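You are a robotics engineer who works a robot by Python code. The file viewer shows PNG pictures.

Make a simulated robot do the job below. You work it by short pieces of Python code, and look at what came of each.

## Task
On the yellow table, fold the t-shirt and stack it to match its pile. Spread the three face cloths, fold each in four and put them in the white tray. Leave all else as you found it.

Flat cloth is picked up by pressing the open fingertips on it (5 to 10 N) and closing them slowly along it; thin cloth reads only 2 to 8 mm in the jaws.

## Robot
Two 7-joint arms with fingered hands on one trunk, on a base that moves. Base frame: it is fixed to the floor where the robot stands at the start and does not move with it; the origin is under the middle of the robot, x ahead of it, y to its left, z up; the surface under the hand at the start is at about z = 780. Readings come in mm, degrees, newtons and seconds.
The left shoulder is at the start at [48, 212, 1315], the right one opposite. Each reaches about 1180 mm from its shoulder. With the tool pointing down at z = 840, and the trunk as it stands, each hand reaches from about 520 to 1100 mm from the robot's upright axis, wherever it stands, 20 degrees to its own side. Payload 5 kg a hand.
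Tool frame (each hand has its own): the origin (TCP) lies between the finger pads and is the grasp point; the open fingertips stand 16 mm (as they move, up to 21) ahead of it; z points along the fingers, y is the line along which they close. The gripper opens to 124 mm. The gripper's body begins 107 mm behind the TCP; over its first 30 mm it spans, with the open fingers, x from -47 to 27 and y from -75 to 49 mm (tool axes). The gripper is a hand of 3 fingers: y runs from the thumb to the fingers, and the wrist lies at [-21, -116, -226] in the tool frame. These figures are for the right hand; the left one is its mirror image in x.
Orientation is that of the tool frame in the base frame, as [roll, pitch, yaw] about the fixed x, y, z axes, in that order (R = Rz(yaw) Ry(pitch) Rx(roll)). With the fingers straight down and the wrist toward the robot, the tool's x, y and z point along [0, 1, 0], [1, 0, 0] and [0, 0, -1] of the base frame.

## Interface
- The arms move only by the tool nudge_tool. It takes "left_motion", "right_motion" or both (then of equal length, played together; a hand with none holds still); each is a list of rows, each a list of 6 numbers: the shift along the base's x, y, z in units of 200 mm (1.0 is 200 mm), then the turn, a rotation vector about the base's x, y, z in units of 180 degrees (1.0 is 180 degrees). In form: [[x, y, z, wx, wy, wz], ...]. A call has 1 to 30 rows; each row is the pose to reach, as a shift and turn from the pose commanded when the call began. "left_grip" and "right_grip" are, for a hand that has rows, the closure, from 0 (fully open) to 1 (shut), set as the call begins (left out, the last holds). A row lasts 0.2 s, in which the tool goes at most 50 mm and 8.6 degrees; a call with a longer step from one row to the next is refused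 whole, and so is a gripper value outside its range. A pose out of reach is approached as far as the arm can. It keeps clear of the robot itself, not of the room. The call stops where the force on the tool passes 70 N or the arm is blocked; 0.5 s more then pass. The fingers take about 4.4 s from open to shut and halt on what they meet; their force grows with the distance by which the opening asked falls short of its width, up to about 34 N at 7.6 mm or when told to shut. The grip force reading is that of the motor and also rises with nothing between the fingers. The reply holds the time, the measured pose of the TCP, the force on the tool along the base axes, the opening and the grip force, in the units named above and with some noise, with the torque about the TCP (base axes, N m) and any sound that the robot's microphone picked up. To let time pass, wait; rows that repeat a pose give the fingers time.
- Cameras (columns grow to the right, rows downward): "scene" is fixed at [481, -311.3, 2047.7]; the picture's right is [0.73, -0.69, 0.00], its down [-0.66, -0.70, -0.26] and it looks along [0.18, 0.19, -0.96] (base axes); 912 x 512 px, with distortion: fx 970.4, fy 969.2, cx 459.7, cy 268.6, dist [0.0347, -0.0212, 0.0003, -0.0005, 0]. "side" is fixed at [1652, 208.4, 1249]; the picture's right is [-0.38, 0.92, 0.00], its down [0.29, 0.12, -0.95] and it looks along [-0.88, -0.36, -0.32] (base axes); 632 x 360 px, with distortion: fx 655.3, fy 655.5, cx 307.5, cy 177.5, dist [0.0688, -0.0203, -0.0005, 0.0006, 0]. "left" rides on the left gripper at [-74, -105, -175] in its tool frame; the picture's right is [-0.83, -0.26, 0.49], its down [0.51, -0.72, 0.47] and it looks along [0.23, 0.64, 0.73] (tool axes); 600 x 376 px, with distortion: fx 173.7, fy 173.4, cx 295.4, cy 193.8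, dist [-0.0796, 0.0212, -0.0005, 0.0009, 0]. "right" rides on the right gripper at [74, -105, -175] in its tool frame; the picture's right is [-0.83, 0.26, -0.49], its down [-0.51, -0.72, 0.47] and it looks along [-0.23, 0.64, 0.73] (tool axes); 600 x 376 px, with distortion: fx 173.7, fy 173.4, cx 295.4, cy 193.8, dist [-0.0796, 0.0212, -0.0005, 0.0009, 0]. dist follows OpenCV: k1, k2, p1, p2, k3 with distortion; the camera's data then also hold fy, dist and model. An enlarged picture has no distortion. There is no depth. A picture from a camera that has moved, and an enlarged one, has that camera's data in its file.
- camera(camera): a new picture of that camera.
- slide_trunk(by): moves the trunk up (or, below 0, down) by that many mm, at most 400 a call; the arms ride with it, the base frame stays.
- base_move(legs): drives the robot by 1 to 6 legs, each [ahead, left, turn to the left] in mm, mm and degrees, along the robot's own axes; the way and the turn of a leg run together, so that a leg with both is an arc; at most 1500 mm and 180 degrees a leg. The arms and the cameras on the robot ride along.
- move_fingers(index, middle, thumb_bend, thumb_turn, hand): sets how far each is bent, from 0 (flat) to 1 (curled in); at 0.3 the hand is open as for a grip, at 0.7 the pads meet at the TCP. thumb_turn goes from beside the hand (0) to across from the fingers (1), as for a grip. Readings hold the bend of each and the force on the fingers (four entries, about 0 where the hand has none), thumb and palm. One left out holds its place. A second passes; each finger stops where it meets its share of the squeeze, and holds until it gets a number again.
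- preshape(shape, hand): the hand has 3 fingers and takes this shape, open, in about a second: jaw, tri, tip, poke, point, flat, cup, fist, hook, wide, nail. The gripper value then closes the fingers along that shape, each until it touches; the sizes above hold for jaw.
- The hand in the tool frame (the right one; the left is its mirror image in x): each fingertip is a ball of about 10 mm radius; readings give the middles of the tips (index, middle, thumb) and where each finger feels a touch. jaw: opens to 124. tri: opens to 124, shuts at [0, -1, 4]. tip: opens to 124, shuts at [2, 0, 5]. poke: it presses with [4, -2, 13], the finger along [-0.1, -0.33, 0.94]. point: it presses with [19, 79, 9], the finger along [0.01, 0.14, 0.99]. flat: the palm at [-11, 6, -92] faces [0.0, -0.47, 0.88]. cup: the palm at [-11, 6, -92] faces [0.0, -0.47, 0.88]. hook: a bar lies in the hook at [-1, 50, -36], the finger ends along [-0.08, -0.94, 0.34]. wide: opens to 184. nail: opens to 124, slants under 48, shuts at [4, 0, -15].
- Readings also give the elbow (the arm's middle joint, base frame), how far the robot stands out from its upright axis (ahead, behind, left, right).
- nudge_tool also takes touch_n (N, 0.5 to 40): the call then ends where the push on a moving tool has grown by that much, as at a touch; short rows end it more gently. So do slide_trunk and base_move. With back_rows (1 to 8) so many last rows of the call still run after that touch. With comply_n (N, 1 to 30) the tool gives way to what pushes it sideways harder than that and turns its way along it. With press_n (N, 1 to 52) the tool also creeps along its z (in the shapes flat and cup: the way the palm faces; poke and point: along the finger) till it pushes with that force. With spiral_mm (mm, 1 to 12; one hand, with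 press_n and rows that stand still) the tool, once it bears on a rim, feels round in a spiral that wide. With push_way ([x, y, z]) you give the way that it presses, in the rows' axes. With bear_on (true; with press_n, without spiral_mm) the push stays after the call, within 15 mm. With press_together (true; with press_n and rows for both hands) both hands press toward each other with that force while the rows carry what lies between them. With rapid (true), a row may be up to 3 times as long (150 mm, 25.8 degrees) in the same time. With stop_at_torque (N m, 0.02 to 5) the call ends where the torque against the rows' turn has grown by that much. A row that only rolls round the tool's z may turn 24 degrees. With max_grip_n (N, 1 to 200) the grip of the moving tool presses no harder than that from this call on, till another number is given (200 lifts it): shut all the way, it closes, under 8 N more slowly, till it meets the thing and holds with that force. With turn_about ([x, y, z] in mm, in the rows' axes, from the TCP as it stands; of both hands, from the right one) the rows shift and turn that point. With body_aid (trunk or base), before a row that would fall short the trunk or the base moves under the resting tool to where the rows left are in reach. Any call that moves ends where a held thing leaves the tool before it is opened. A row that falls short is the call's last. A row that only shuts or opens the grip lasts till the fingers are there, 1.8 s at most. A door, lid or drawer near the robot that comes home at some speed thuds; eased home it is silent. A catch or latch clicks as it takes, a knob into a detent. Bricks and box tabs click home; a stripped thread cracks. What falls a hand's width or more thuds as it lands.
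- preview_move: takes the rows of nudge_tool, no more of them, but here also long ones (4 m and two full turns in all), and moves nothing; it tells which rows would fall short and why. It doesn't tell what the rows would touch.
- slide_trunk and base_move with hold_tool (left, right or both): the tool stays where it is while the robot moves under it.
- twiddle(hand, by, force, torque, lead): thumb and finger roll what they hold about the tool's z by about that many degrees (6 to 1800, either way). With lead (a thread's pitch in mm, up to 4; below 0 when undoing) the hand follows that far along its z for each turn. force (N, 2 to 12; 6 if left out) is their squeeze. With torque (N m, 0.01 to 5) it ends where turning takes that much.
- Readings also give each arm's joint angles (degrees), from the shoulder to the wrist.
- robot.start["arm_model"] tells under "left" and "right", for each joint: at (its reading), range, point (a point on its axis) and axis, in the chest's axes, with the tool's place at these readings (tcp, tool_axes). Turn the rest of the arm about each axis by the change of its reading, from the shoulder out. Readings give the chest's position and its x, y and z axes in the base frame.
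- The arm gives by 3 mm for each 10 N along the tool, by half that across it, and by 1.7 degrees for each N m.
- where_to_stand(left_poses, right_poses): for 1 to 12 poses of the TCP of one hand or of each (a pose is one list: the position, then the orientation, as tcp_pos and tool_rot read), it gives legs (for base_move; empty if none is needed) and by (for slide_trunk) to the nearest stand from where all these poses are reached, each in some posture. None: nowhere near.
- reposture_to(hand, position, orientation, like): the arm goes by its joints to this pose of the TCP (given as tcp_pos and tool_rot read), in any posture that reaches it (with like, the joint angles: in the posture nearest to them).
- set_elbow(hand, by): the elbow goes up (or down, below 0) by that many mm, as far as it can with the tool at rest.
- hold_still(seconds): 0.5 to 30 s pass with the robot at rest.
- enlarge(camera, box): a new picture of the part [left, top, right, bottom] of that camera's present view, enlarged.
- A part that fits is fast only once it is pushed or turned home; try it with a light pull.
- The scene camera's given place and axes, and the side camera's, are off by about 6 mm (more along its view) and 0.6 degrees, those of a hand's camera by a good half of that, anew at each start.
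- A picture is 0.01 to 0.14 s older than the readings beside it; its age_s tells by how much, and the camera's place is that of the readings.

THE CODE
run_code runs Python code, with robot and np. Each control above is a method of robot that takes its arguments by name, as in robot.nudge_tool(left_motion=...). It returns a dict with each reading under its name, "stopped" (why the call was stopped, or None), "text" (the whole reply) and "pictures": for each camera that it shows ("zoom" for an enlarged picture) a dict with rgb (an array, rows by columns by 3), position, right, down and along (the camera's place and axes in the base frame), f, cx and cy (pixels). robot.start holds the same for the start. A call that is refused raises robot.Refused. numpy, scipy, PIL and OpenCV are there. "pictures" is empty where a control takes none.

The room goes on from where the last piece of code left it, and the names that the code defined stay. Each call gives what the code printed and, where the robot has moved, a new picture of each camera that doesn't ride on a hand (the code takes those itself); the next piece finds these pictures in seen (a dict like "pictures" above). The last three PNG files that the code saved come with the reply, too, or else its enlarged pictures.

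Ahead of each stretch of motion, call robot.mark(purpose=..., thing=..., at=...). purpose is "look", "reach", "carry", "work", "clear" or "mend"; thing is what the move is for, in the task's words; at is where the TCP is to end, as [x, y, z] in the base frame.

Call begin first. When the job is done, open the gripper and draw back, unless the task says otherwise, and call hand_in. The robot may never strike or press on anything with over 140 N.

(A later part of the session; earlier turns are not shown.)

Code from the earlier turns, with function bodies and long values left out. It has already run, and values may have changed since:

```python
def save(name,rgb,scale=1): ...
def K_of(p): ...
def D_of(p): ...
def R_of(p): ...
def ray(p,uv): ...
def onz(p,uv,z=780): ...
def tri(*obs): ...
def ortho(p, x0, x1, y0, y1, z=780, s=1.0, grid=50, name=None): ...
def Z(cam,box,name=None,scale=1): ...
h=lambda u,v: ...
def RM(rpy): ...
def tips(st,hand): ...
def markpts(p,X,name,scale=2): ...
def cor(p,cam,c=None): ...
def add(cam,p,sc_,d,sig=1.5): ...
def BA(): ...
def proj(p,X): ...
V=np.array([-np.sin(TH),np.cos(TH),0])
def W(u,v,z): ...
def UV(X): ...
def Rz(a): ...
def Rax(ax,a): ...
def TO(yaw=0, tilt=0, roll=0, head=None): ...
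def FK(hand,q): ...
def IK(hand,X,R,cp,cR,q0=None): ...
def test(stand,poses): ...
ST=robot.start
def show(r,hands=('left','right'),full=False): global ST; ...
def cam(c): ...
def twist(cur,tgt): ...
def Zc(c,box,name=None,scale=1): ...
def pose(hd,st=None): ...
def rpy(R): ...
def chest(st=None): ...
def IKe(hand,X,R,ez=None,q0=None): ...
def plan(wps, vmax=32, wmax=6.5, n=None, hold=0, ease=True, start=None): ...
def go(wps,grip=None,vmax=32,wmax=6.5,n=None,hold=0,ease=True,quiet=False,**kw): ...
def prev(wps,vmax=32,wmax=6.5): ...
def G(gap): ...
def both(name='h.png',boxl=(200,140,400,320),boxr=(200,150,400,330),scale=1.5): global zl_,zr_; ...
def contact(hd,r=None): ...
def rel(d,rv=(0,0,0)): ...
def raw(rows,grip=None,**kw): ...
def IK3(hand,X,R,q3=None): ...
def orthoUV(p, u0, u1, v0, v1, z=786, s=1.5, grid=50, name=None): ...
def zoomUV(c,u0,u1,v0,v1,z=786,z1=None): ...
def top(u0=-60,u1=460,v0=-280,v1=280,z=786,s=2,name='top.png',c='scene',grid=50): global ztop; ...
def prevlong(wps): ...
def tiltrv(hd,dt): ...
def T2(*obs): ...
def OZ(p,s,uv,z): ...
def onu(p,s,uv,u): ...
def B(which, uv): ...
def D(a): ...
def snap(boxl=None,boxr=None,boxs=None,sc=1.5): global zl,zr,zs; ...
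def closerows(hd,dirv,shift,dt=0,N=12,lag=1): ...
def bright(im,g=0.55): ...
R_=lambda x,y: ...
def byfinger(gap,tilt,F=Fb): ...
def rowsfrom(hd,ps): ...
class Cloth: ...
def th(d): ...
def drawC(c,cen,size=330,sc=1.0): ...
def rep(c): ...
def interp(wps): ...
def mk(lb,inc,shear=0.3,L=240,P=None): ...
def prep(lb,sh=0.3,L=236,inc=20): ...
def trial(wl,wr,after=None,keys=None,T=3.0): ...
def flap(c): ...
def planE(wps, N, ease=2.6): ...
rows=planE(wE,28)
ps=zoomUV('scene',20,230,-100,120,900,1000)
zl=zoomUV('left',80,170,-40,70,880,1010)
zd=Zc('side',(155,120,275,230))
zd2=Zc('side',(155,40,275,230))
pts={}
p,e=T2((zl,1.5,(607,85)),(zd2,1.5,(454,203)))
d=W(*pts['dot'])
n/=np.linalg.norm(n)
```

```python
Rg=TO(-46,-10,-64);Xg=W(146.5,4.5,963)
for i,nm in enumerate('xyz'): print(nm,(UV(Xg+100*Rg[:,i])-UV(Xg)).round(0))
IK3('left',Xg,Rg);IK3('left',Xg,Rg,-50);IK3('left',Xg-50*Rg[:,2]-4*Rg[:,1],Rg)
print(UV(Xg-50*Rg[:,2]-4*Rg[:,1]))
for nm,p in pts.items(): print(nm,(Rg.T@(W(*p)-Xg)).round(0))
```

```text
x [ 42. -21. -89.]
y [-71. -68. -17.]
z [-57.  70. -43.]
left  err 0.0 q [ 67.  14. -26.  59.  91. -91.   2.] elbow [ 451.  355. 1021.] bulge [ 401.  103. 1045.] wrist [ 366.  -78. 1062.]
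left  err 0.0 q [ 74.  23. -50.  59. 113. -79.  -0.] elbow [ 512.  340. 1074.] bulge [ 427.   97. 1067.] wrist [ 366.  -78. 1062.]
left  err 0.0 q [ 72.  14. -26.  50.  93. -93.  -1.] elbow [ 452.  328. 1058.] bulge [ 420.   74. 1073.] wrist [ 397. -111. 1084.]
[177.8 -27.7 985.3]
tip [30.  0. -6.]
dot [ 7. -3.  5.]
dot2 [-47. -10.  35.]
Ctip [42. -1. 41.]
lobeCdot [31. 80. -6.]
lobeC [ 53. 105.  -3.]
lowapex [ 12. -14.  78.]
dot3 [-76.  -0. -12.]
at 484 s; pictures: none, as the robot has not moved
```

```python
r=go({'left':[(W(215,-30,1000),TO(-38,-7,-62)),(Xg-40*Rg[:,2]-5*Rg[:,1],Rg)]},grip={'left':G(32)},vmax=24,wmax=5)
zl=zoomUV('left',110,170,-40,45,905,1010);save('zl.png',bright(zl['rgb'],0.7),1.5)
zd=Zc('side',(140,110,260,220));save('zd.png',bright(zd['rgb'],0.7),1.5)
ps=Zc('scene',(680,250,840,400),'zs.png',1.2)
print([UV(t).round(0) for t in tips(ST,'left')])
```

```text
t 485.8 stopped: None | base [893.0, 454.6, -94.4]
  left uvz [172.5 -20.3 980.9] rot [-158.4, 62.1, -31.3] F [-0.8, 0.1, -0.7] gap 30.4 gF 0.1 ff [0.0, 0.0, 0.1, 0.0, 0.0, 0.0] elb [1205.0, -9.9, 1066.1] q [72.9, 18.3, -36.1, 53.0, 101.7, -87.7, -0.7]
[array([147., -32., 982.]), array([158., -38., 960.]), array([189.,   1., 984.])]
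at 486 s; pictures: scene, side, zl.png, zd.png, zs.png
```

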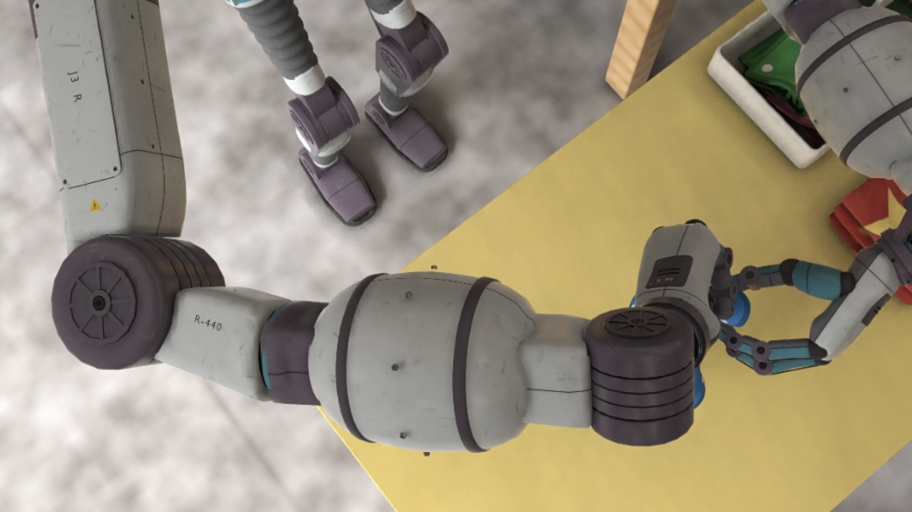

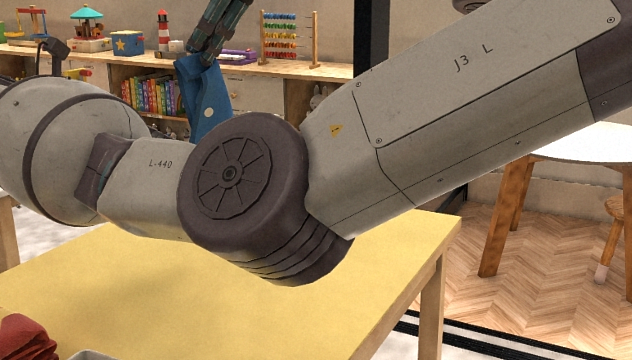

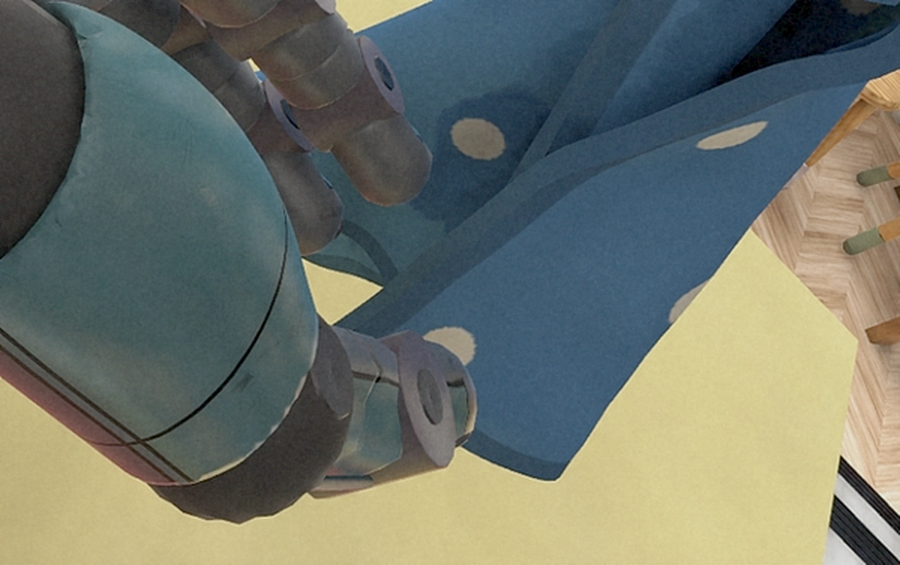

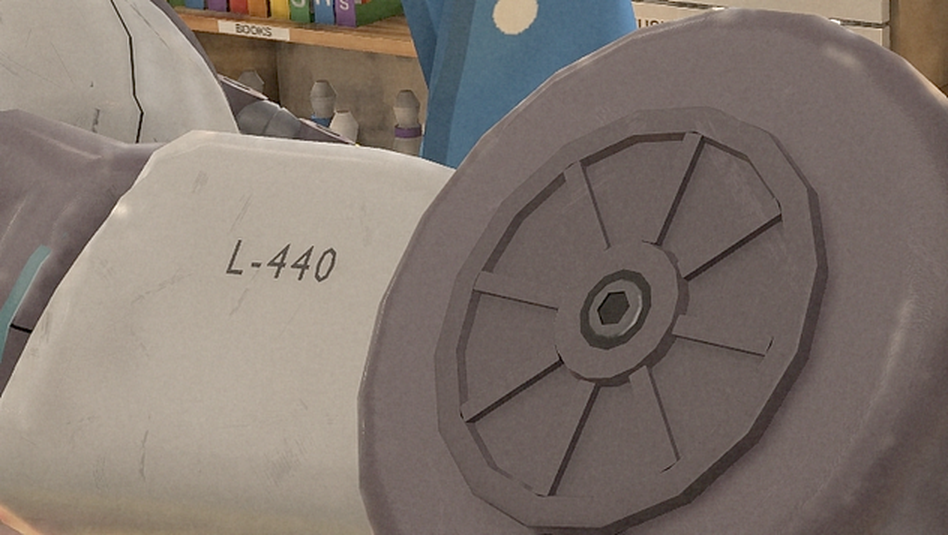

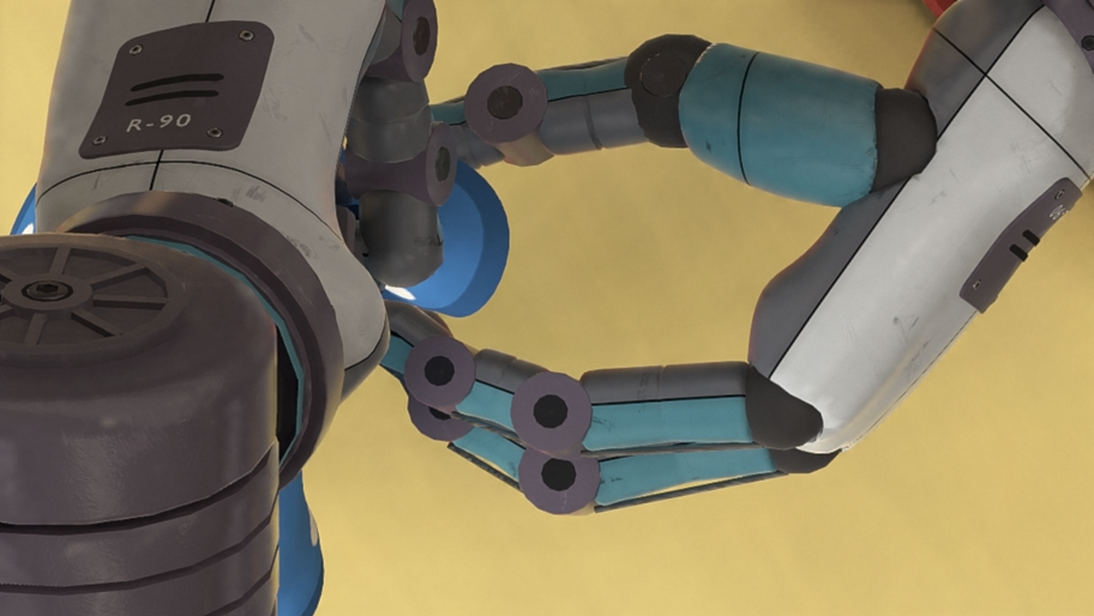

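```python
for nm,p in pts.items(): print(nm,((proj(zl,[W(*p)])[0]+.5)*1.5).round(0))
X,R=pose('left')
for u in (110,120,130): print(onu(zl,1.5,(478,139),u),onu(zl,1.5,(540,165),u+5))
print(T2((zl,1.5,(731,136)),(zd,1.5,(516,12))))
```

```text
tip 336.0
dot 439.0
dot2 684.0
Ctip 392.0
lobeCdot 270.0
lobeC 206.0
lowapex 554.0
dot3 722.0
[110. -17. 976.] [115.  -3. 989.]
[120. -19. 984.] [125.  -6. 996.]
[130. -20. 992.] [ 135.   -8. 1004.]
(array([ 123.,   14., 1036.]), [0.6, 0.6])
at 486 s; pictures: none, as the robot has not moved
```

```python
r=go({'left':[(Xg-5*Rg[:,1],Rg)]},vmax=13)
zl=zoomUV('left',110,170,-35,45,910,1010);save('zl.png',bright(zl['rgb'],0.65),1.5)
zr=Zc('right',(150,170,330,310),'zr.png',1.5)
print([UV(t).round(0) for t in tips(ST,'left')])
X,R=pose('left');print((proj(zl,[X+4*R[:,2],W(*pts['dot']),W(*pts['tip'])])+.5)*1.5)
```

```text
t 487.7 stopped: None | base [893.0, 454.6, -94.4]
  left uvz [149.4   7.8 963.8] rot [-157.5, 62.4, -30.8] F [-0.9, -0.1, -0.6] gap 30.4 gF 0.0 ff [0.0, 0.0, 0.0, 0.0, 0.0, 0.0] elb [1211.0, 8.9, 1040.2] q [68.8, 18.9, -36.2, 59.7, 101.0, -85.3, 2.2]
[array([124.,  -4., 965.]), array([135., -10., 943.]), array([166.,  29., 967.])]
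[[452.9 326.7]
 [428.  338.9]
 [321.  354.6]]
at 488 s; pictures: scene, side, zl.png, zr.png
```

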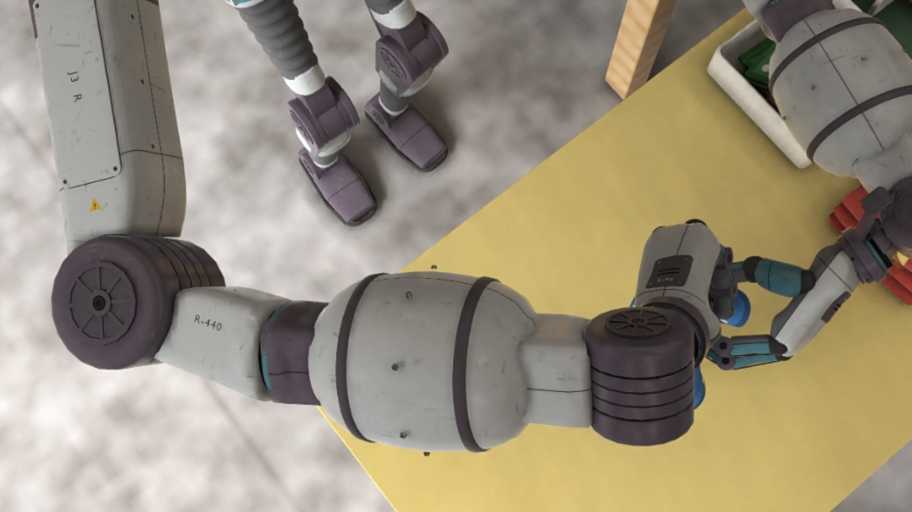

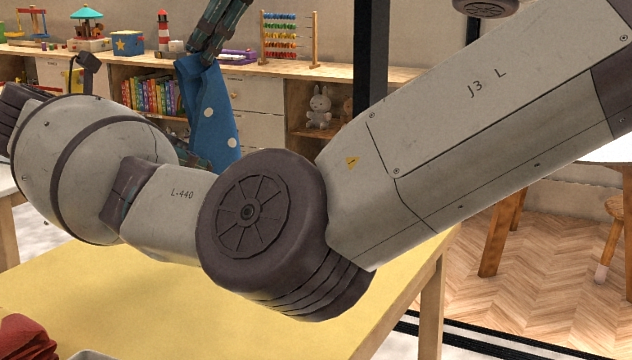

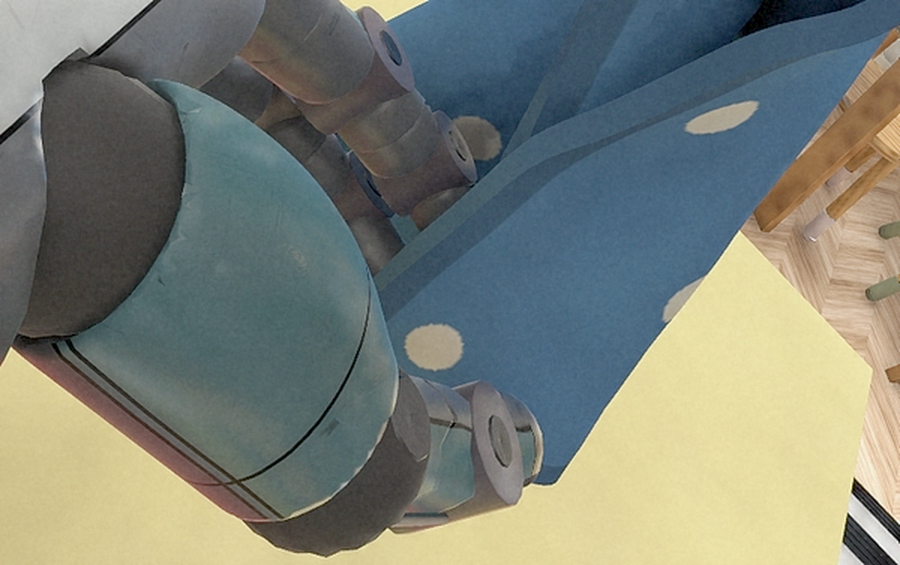

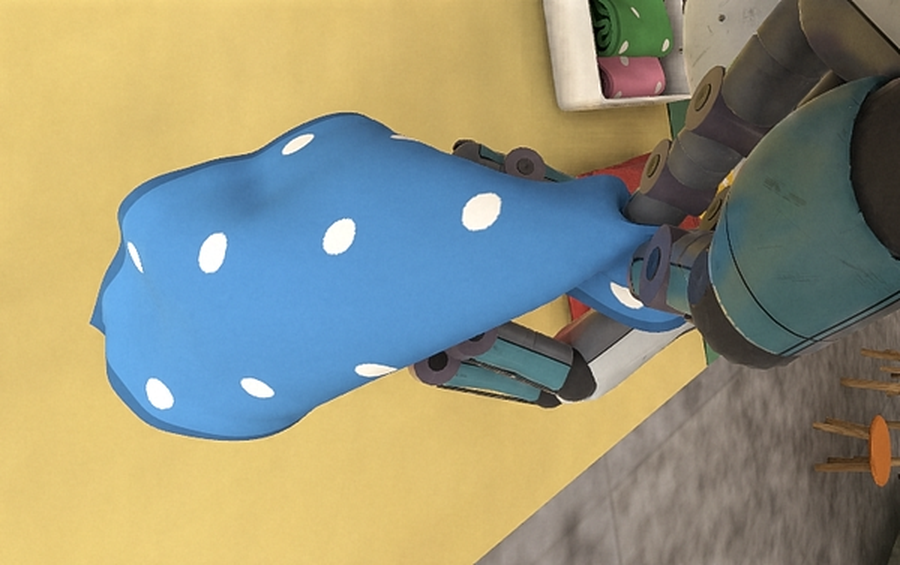

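```python
d=-2*R[:,1]-1*R[:,2]
r=raw({'left':[rel(d*0.6)]+[rel(d)]*7},grip={'left':1})
zl=zoomUV('left',110,170,-35,45,910,1010);save('zl.png',bright(zl['rgb'],0.65),1.5)
```

```text
t 489.6 stopped: None | base [893.0, 454.6, -94.4]
  left uvz [151.7   8.5 964.8] rot [-157.5, 62.4, -30.8] F [-1.0, -0.1, -0.4] gap 0.0 gF 33.9 ff [0.0, 0.1, 0.0, 0.0, 0.0, 0.0] elb [1213.0, 9.8, 1039.2] q [68.7, 19.2, -36.0, 60.0, 101.0, -85.4, 2.4]
at 490 s; pictures: scene, side, zl.png
```

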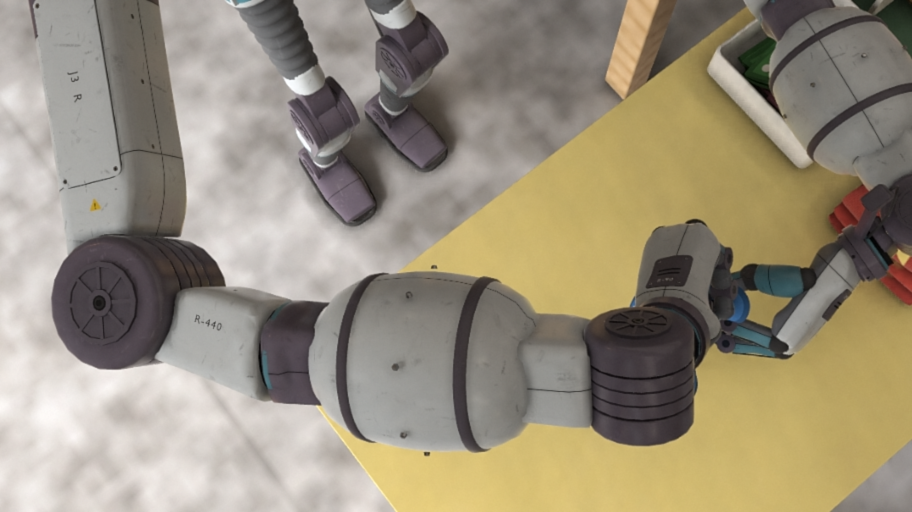

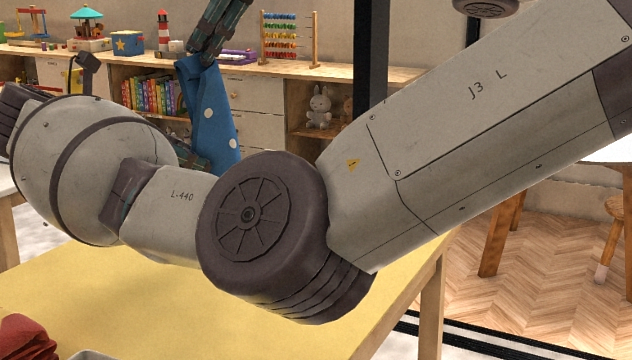

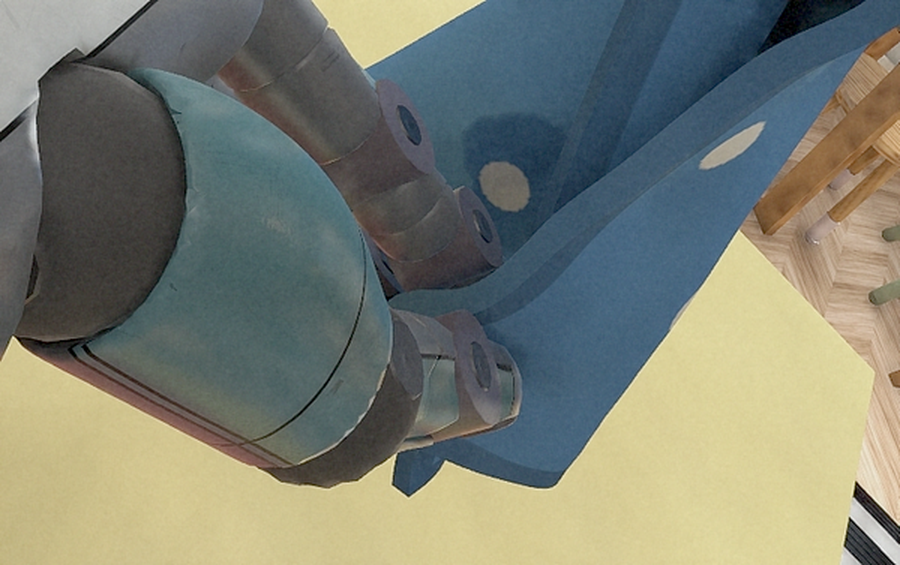

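```python
wE={'right':[(110.5,0,1122,135,0,-30),(108,18,1122,100,0,-20),(103,60,1108,62,2,-8),(98,115,1068,28,4,4),(96,155,1036,8,5,10)],
    'left':[(151.7,8.5,965,-46,-10,-64),(205,24,1002,-36,-6,-54),(253,60,1060,-24,-1,-38),(262,115,1074,-14,3,-23),(262,155,1056,-8,5,-15)]}
rows=planE(wE,24)
XR,_=pose('right');XL,_=pose('left')
print([round(np.linalg.norm(XR+200*np.array(a[:3])-XL-200*np.array(b[:3]))) for a,b in zip(rows['right'],rows['left'])])
r=robot.preview_move(left_motion=rows['left'],right_motion=rows['right']);print(r['text'])
IK3('right',W(96,155,1036),TO(8,5,10));IK3('left',W(262,155,1056),TO(-8,5,-15),-55);
```

```text
right max step 14.9 6.0
left max step 14.5 3.2
[162, 160, 158, 157, 156, 155, 154, 154, 153, 153, 154, 155, 157, 158, 159, 160, 161, 162, 163, 164, 165, 166, 167, 167]
every row is in reach
left fingertips at the last pose, as now bent (base frame): [[961.0, -171.0, 1053.0], [987.0, -174.0, 1049.0], [974.0, -156.0, 1051.0]]
right fingertips at the last pose, as now bent (base frame): [[817.0, -160.0, 1032.0], [791.0, -147.0, 1033.0], [807.0, -144.0, 1032.0]]
right err 0.0 q [ 75.  45. -61. 131.  37. -82.  69.] elbow [-390.  406. 1124.] bulge [-153.  333. 1193.] wrist [  18.  280. 1243.]
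left  err 0.0 q [ 72.  57. -55. 131.  48. -70.  64.] elbow [ 736.  487. 1159.] bulge [ 517.  365. 1216.] wrist [ 359.  277. 1257.]
at 494 s; pictures: scene, side
```

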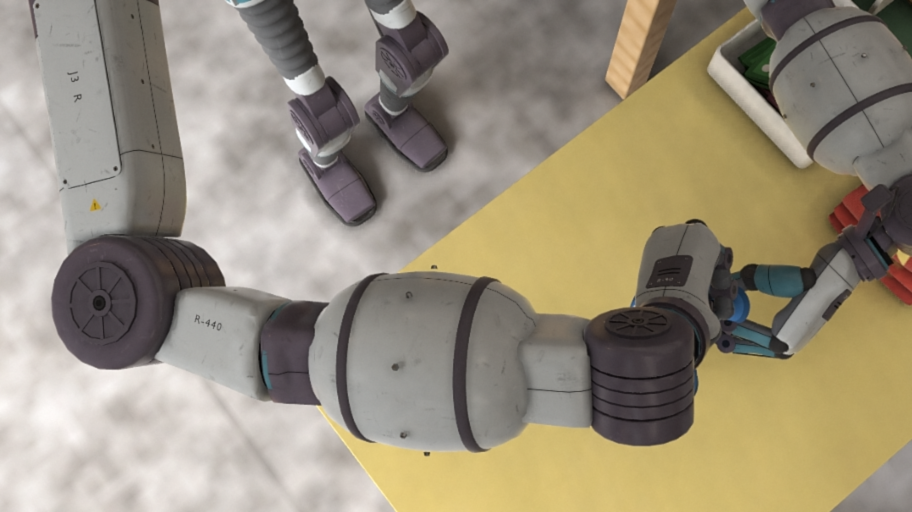

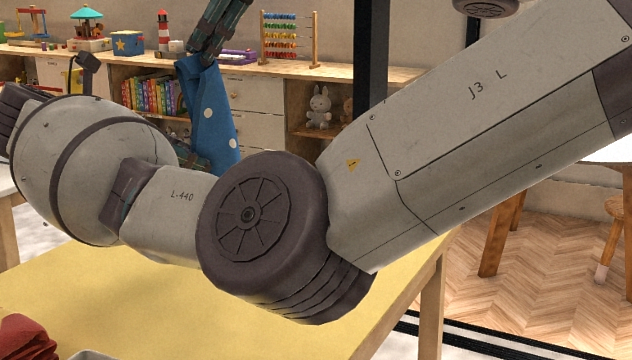

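```python
robot.mark(purpose='work',thing='blue face cloth: spread it between both hands',at=W(262,155,1056).tolist())
r=raw(rows)
ps=zoomUV('scene',20,320,60,250,800,1070);save('zs.png',ps['rgb'],1.3)
pl=cam('left');pr=cam('right')
zl=zoomUV('left',20,310,130,180,790,1070);zr=zoomUV('right',20,310,130,180,790,1070);save('h.png',np.vstack([bright(zl['rgb'],.7),zr['rgb']]),1.5)
zd=zoomUV('side',20,310,130,180,780,1080);save('zd.png',bright(zd['rgb'],.7),1.5)
```

```text
t 499.1 stopped: None | base [893.0, 454.6, -94.4]
  right uvz [  95.5  155.3 1036.6] rot [174.8, -10.1, 4.4] F [2.0, 0.2, 0.8] gap 0.0 gF 33.8 ff [0.1, 0.0, 0.0, 0.1, 0.1, 0.1] elb [329.0, 130.0, 1167.0] q [82.2, 47.5, -69.9, 130.6, 39.1, -78.1, 73.8]
  left uvz [ 261.5  155.  1056. ] rot [174.5, 14.8, -14.3] F [-3.0, 0.2, -1.3] gap 0.0 gF 34.7 ff [0.1, 0.1, 0.0, 0.1, 0.1, 0.0] elb [1437.1, 135.1, 1077.0] q [57.8, 49.6, -37.7, 131.4, 45.4, -78.6, 55.1]
at 500 s; pictures: scene, side, zs.png, h.png, zd.png
```

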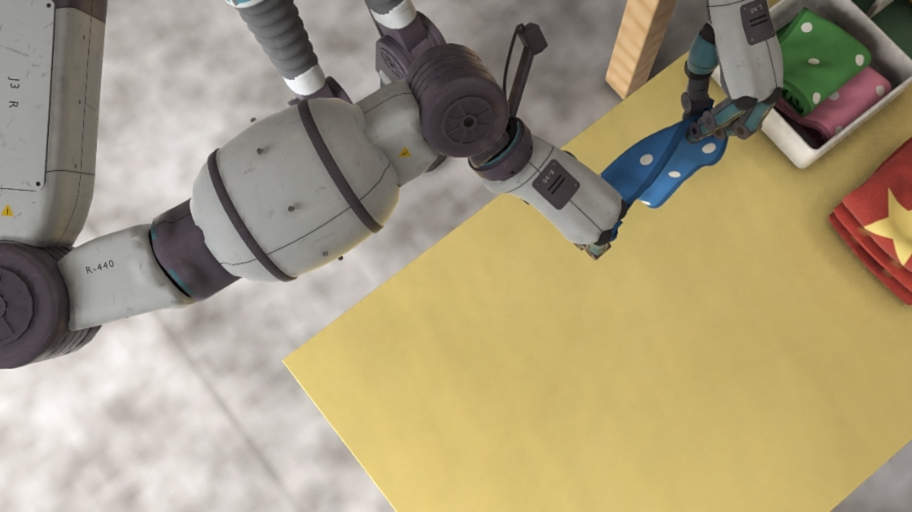

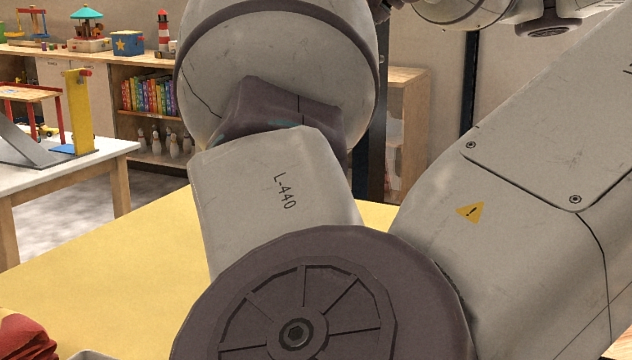

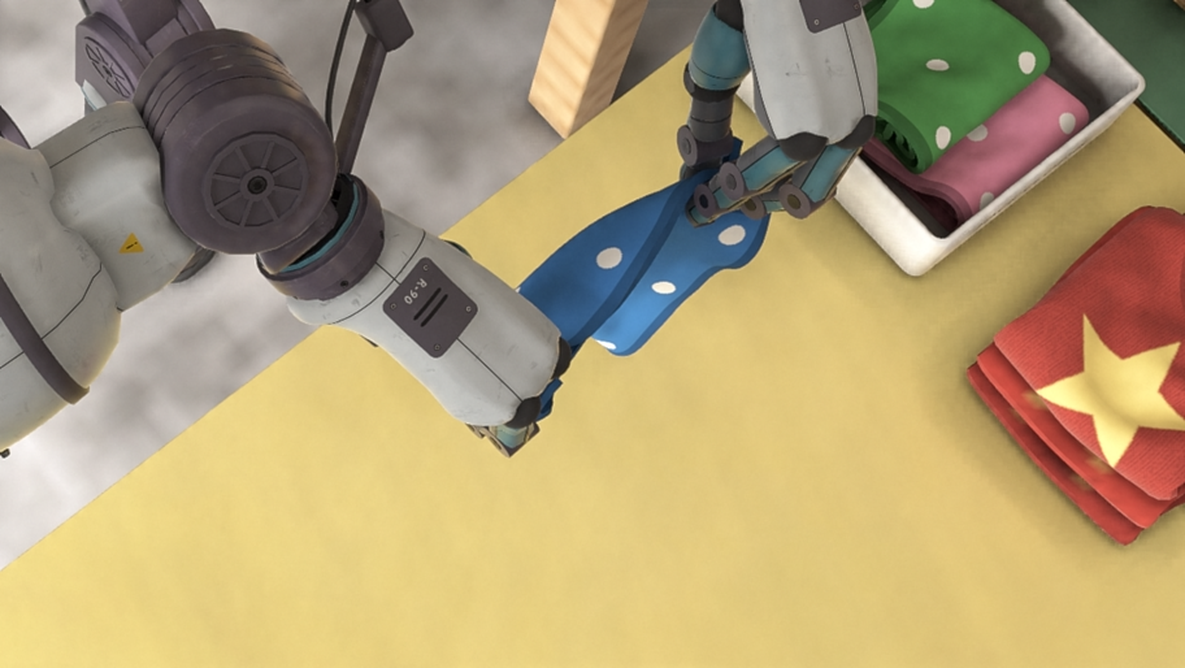

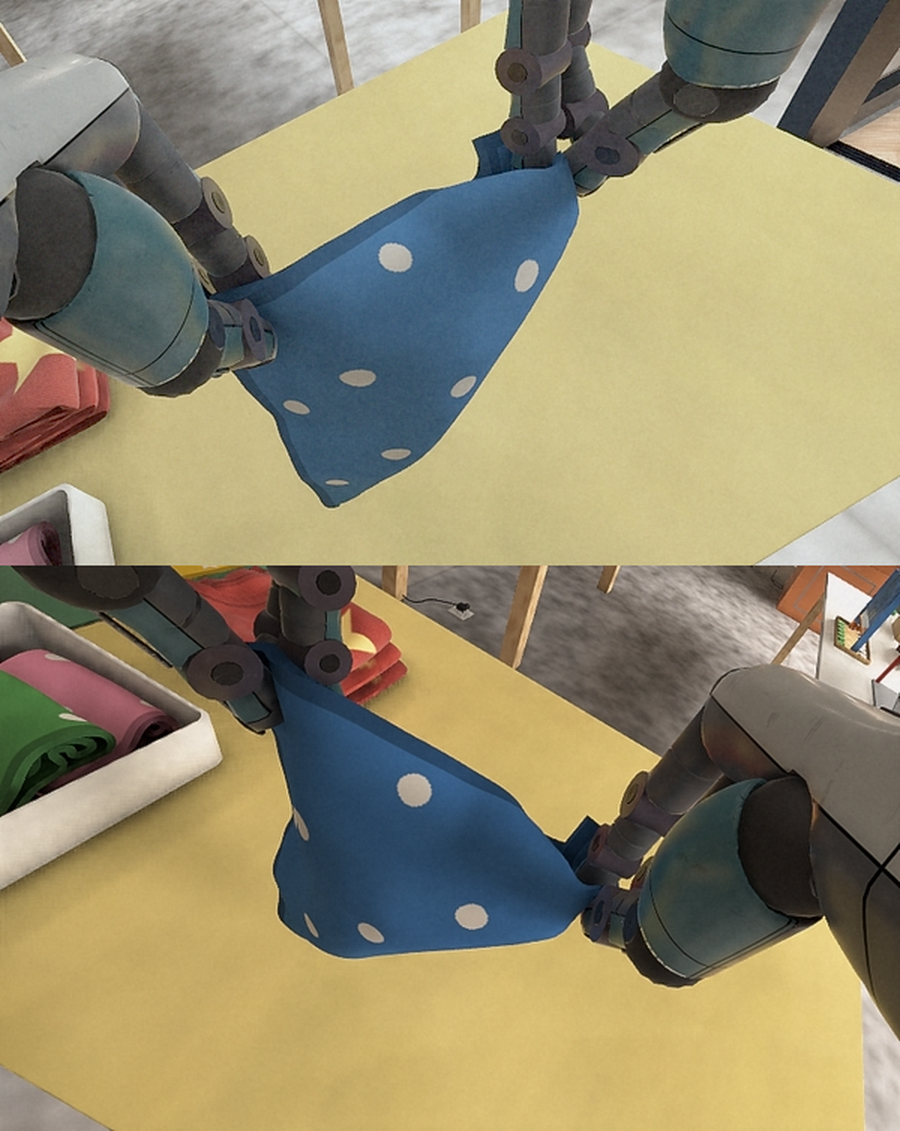

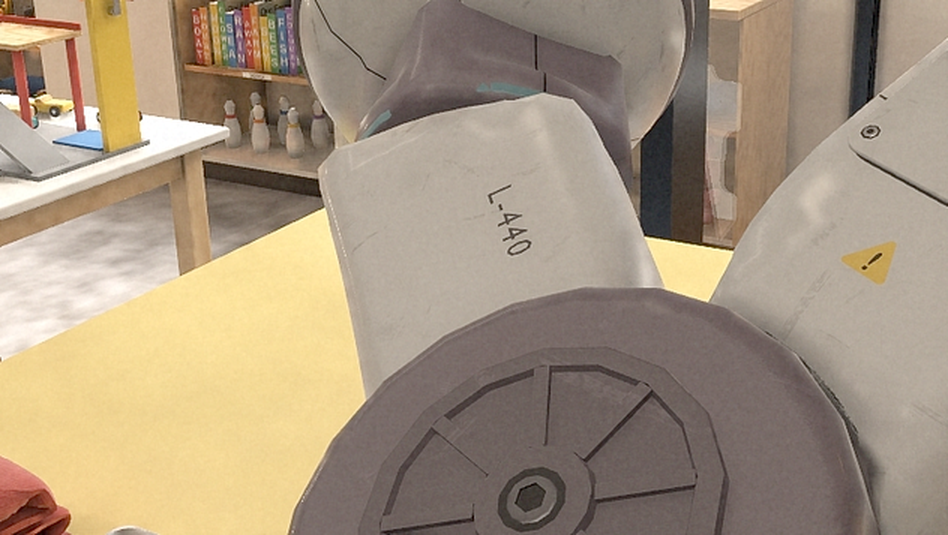

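```python
ps=Zc('scene',(610,85,770,215),'zs.png',1.3)
zr=zoomUV('right',215,300,120,190,960,1090);save('zr.png',bright(zr['rgb'],.6),1.5)
zl=zoomUV('left',60,150,110,190,990,1070);save('zl.png',bright(zl['rgb'],.6),1.5)
```

```text
at 500 s; pictures: zs.png, zr.png, zl.png
```

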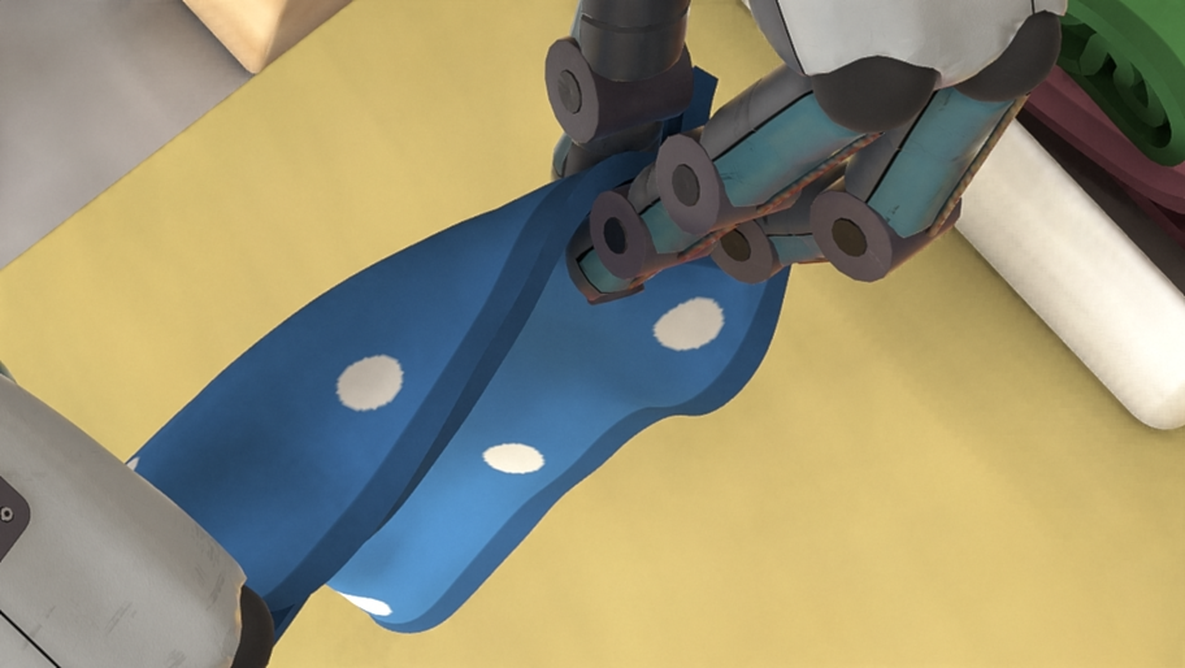

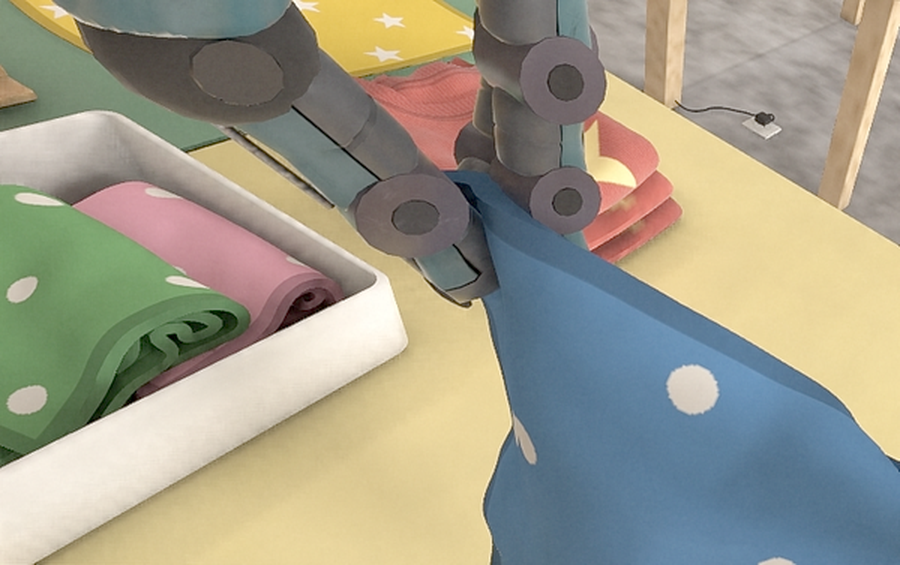

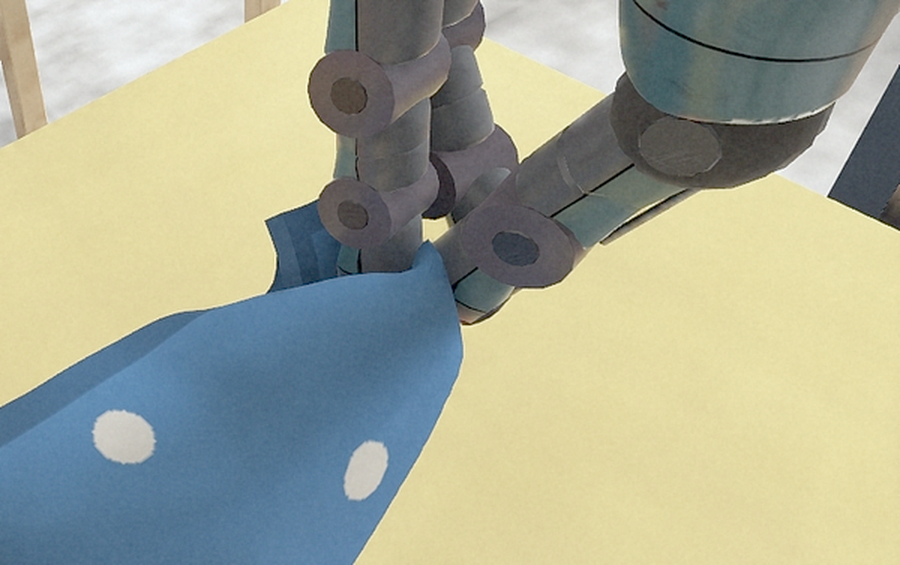

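```python
robot.mark(purpose='mend',thing='blue face cloth: rest it on the table to free the hem caught with the corner',at=W(260,-66,816).tolist())
wE={'right':[(95.5,155,1036.5,8,5,10),(100,140,1005,8,4,10),(103,60,925,8,0,8),(104,-20,850,8,-4,6),(104,-66,816,8,-6,5)],
    'left':[(261.5,155,1056,-8,5,-15),(261,140,1022,-8,4,-15),(260,60,938,-8,-2,-14),(260,-20,856,-8,-8,-13),(260,-66,816,-8,-10,-12)]}
rows=planE(wE,15)
r=raw(rows)
ps=zoomUV('scene',40,320,-130,190,785,830);save('zs.png',ps['rgb'],1.3)
zr=zoomUV('right',215,300,-110,-10,780,850);save('zr.png',bright(zr['rgb'],.6),1.5)
zl=zoomUV('left',40,320,-110,100,780,850);save('zl.png',bright(zl['rgb'],.6),1.5)
```

```text
right max step 24.8 1.1
left max step 25.3 1.4
t 503.4 stopped: None | base [893.0, 454.6, -94.4]
  right uvz [104.2 -65.8 815.8] rot [-173.7, -4.8, 2.7] F [0.0, 0.2, 0.2] gap 0.0 gF 33.8 ff [0.0, 0.0, 0.0, 0.1, 0.0, 0.0] elb [463.1, 46.2, 1108.1] q [80.2, 27.5, -76.4, 78.9, 45.1, -59.6, 50.1]
  left uvz [260.2 -66.3 815.3] rot [-169.5, 11.9, -10.8] F [-0.8, 0.3, -0.3] gap 0.0 gF 33.9 ff [0.1, 0.0, 0.0, 0.0, 0.0, 0.0] elb [1278.9, 40.0, 1033.1] q [66.0, 27.9, -48.9, 76.4, 47.8, -66.2, 29.3]
at 504 s; pictures: scene, side, zs.png, zr.png, zl.png
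```

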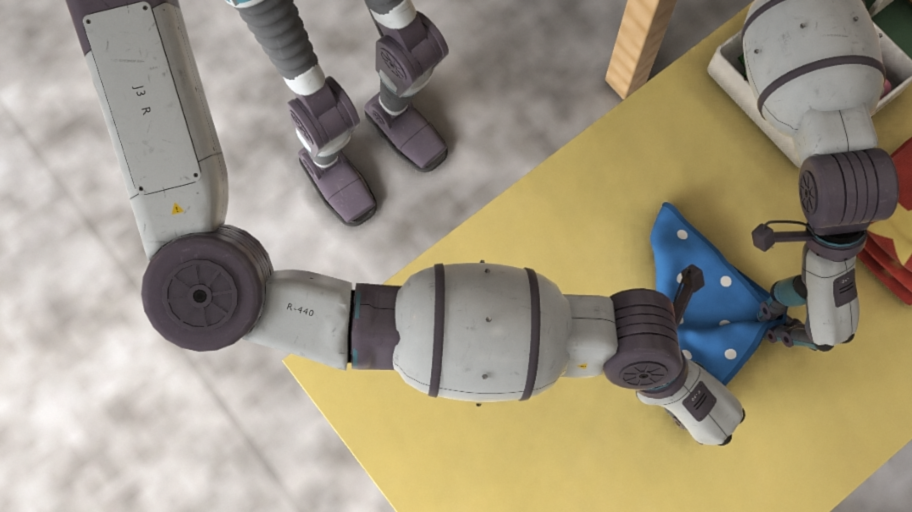

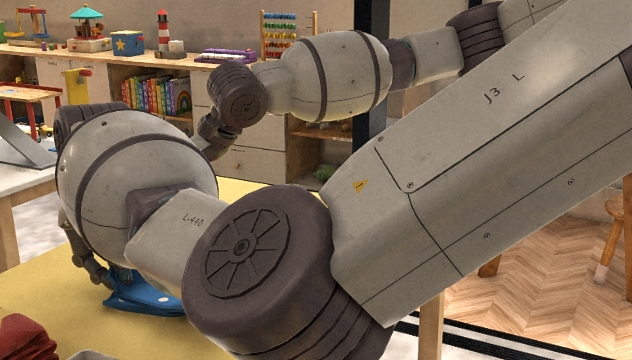

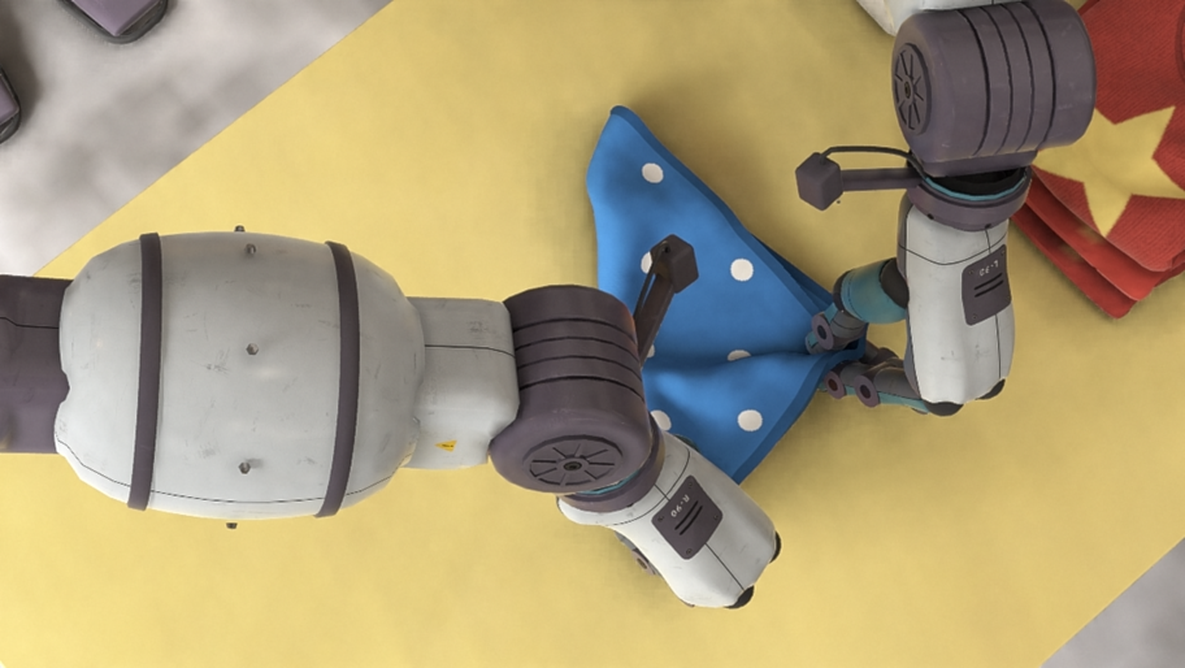

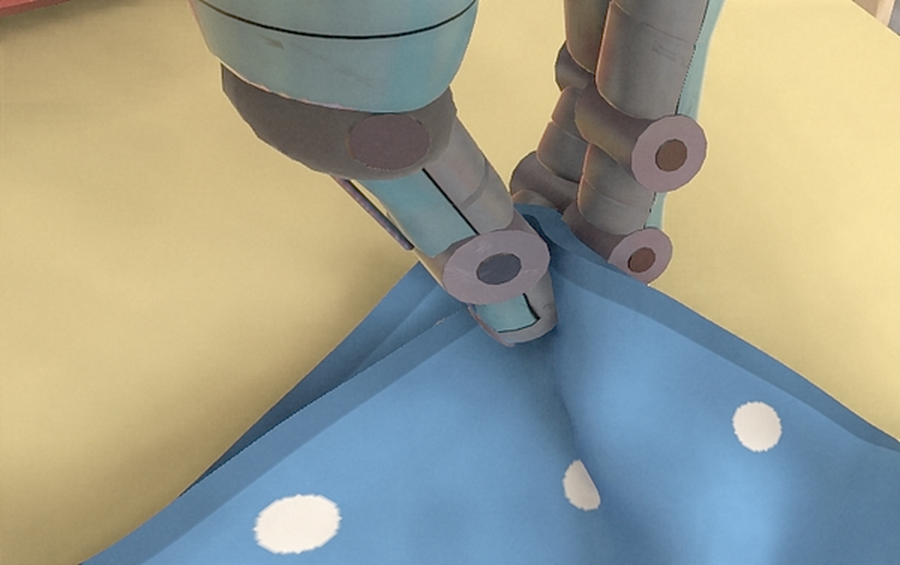

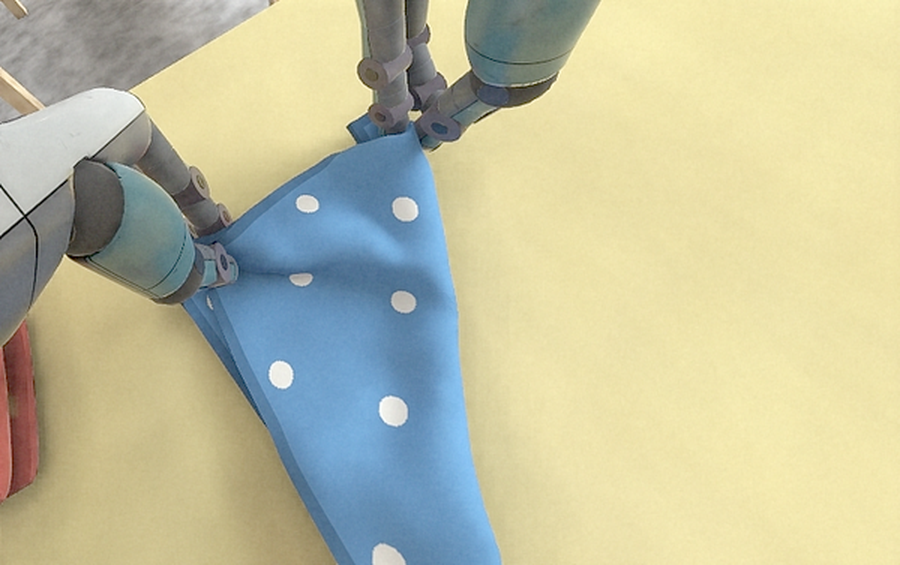

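```python
X,R=pose('left');d=4*V
r=raw({'left':[rel(d*k/4) for k in (1,2,3,4,4,4)]},grip={'left':G(16)})
ps=Zc('scene',(725,270,835,375),'zs.png',1.2)
zr=zoomUV('right',215,300,-110,-10,780,850);save('zr.png',bright(zr['rgb'],.6),1.5)
zd=zoomUV('side',220,310,-120,0,780,850);save('zd.png',bright(zd['rgb'],.6),1.5)
```

```text
t 505.9 stopped: None | base [893.0, 454.6, -94.4]
  left uvz [260.3 -61.7 816. ] rot [-169.6, 11.8, -10.8] F [-0.5, 0.5, -0.2] gap 16.4 gF 0.1 ff [0.1, 0.0, 0.1, 0.0, 0.0, 0.1] elb [1282.0, 42.1, 1032.2] q [65.6, 28.3, -48.8, 77.4, 47.4, -66.4, 29.8]
at 506 s; pictures: scene, side, zs.png, zr.png, zd.png
```

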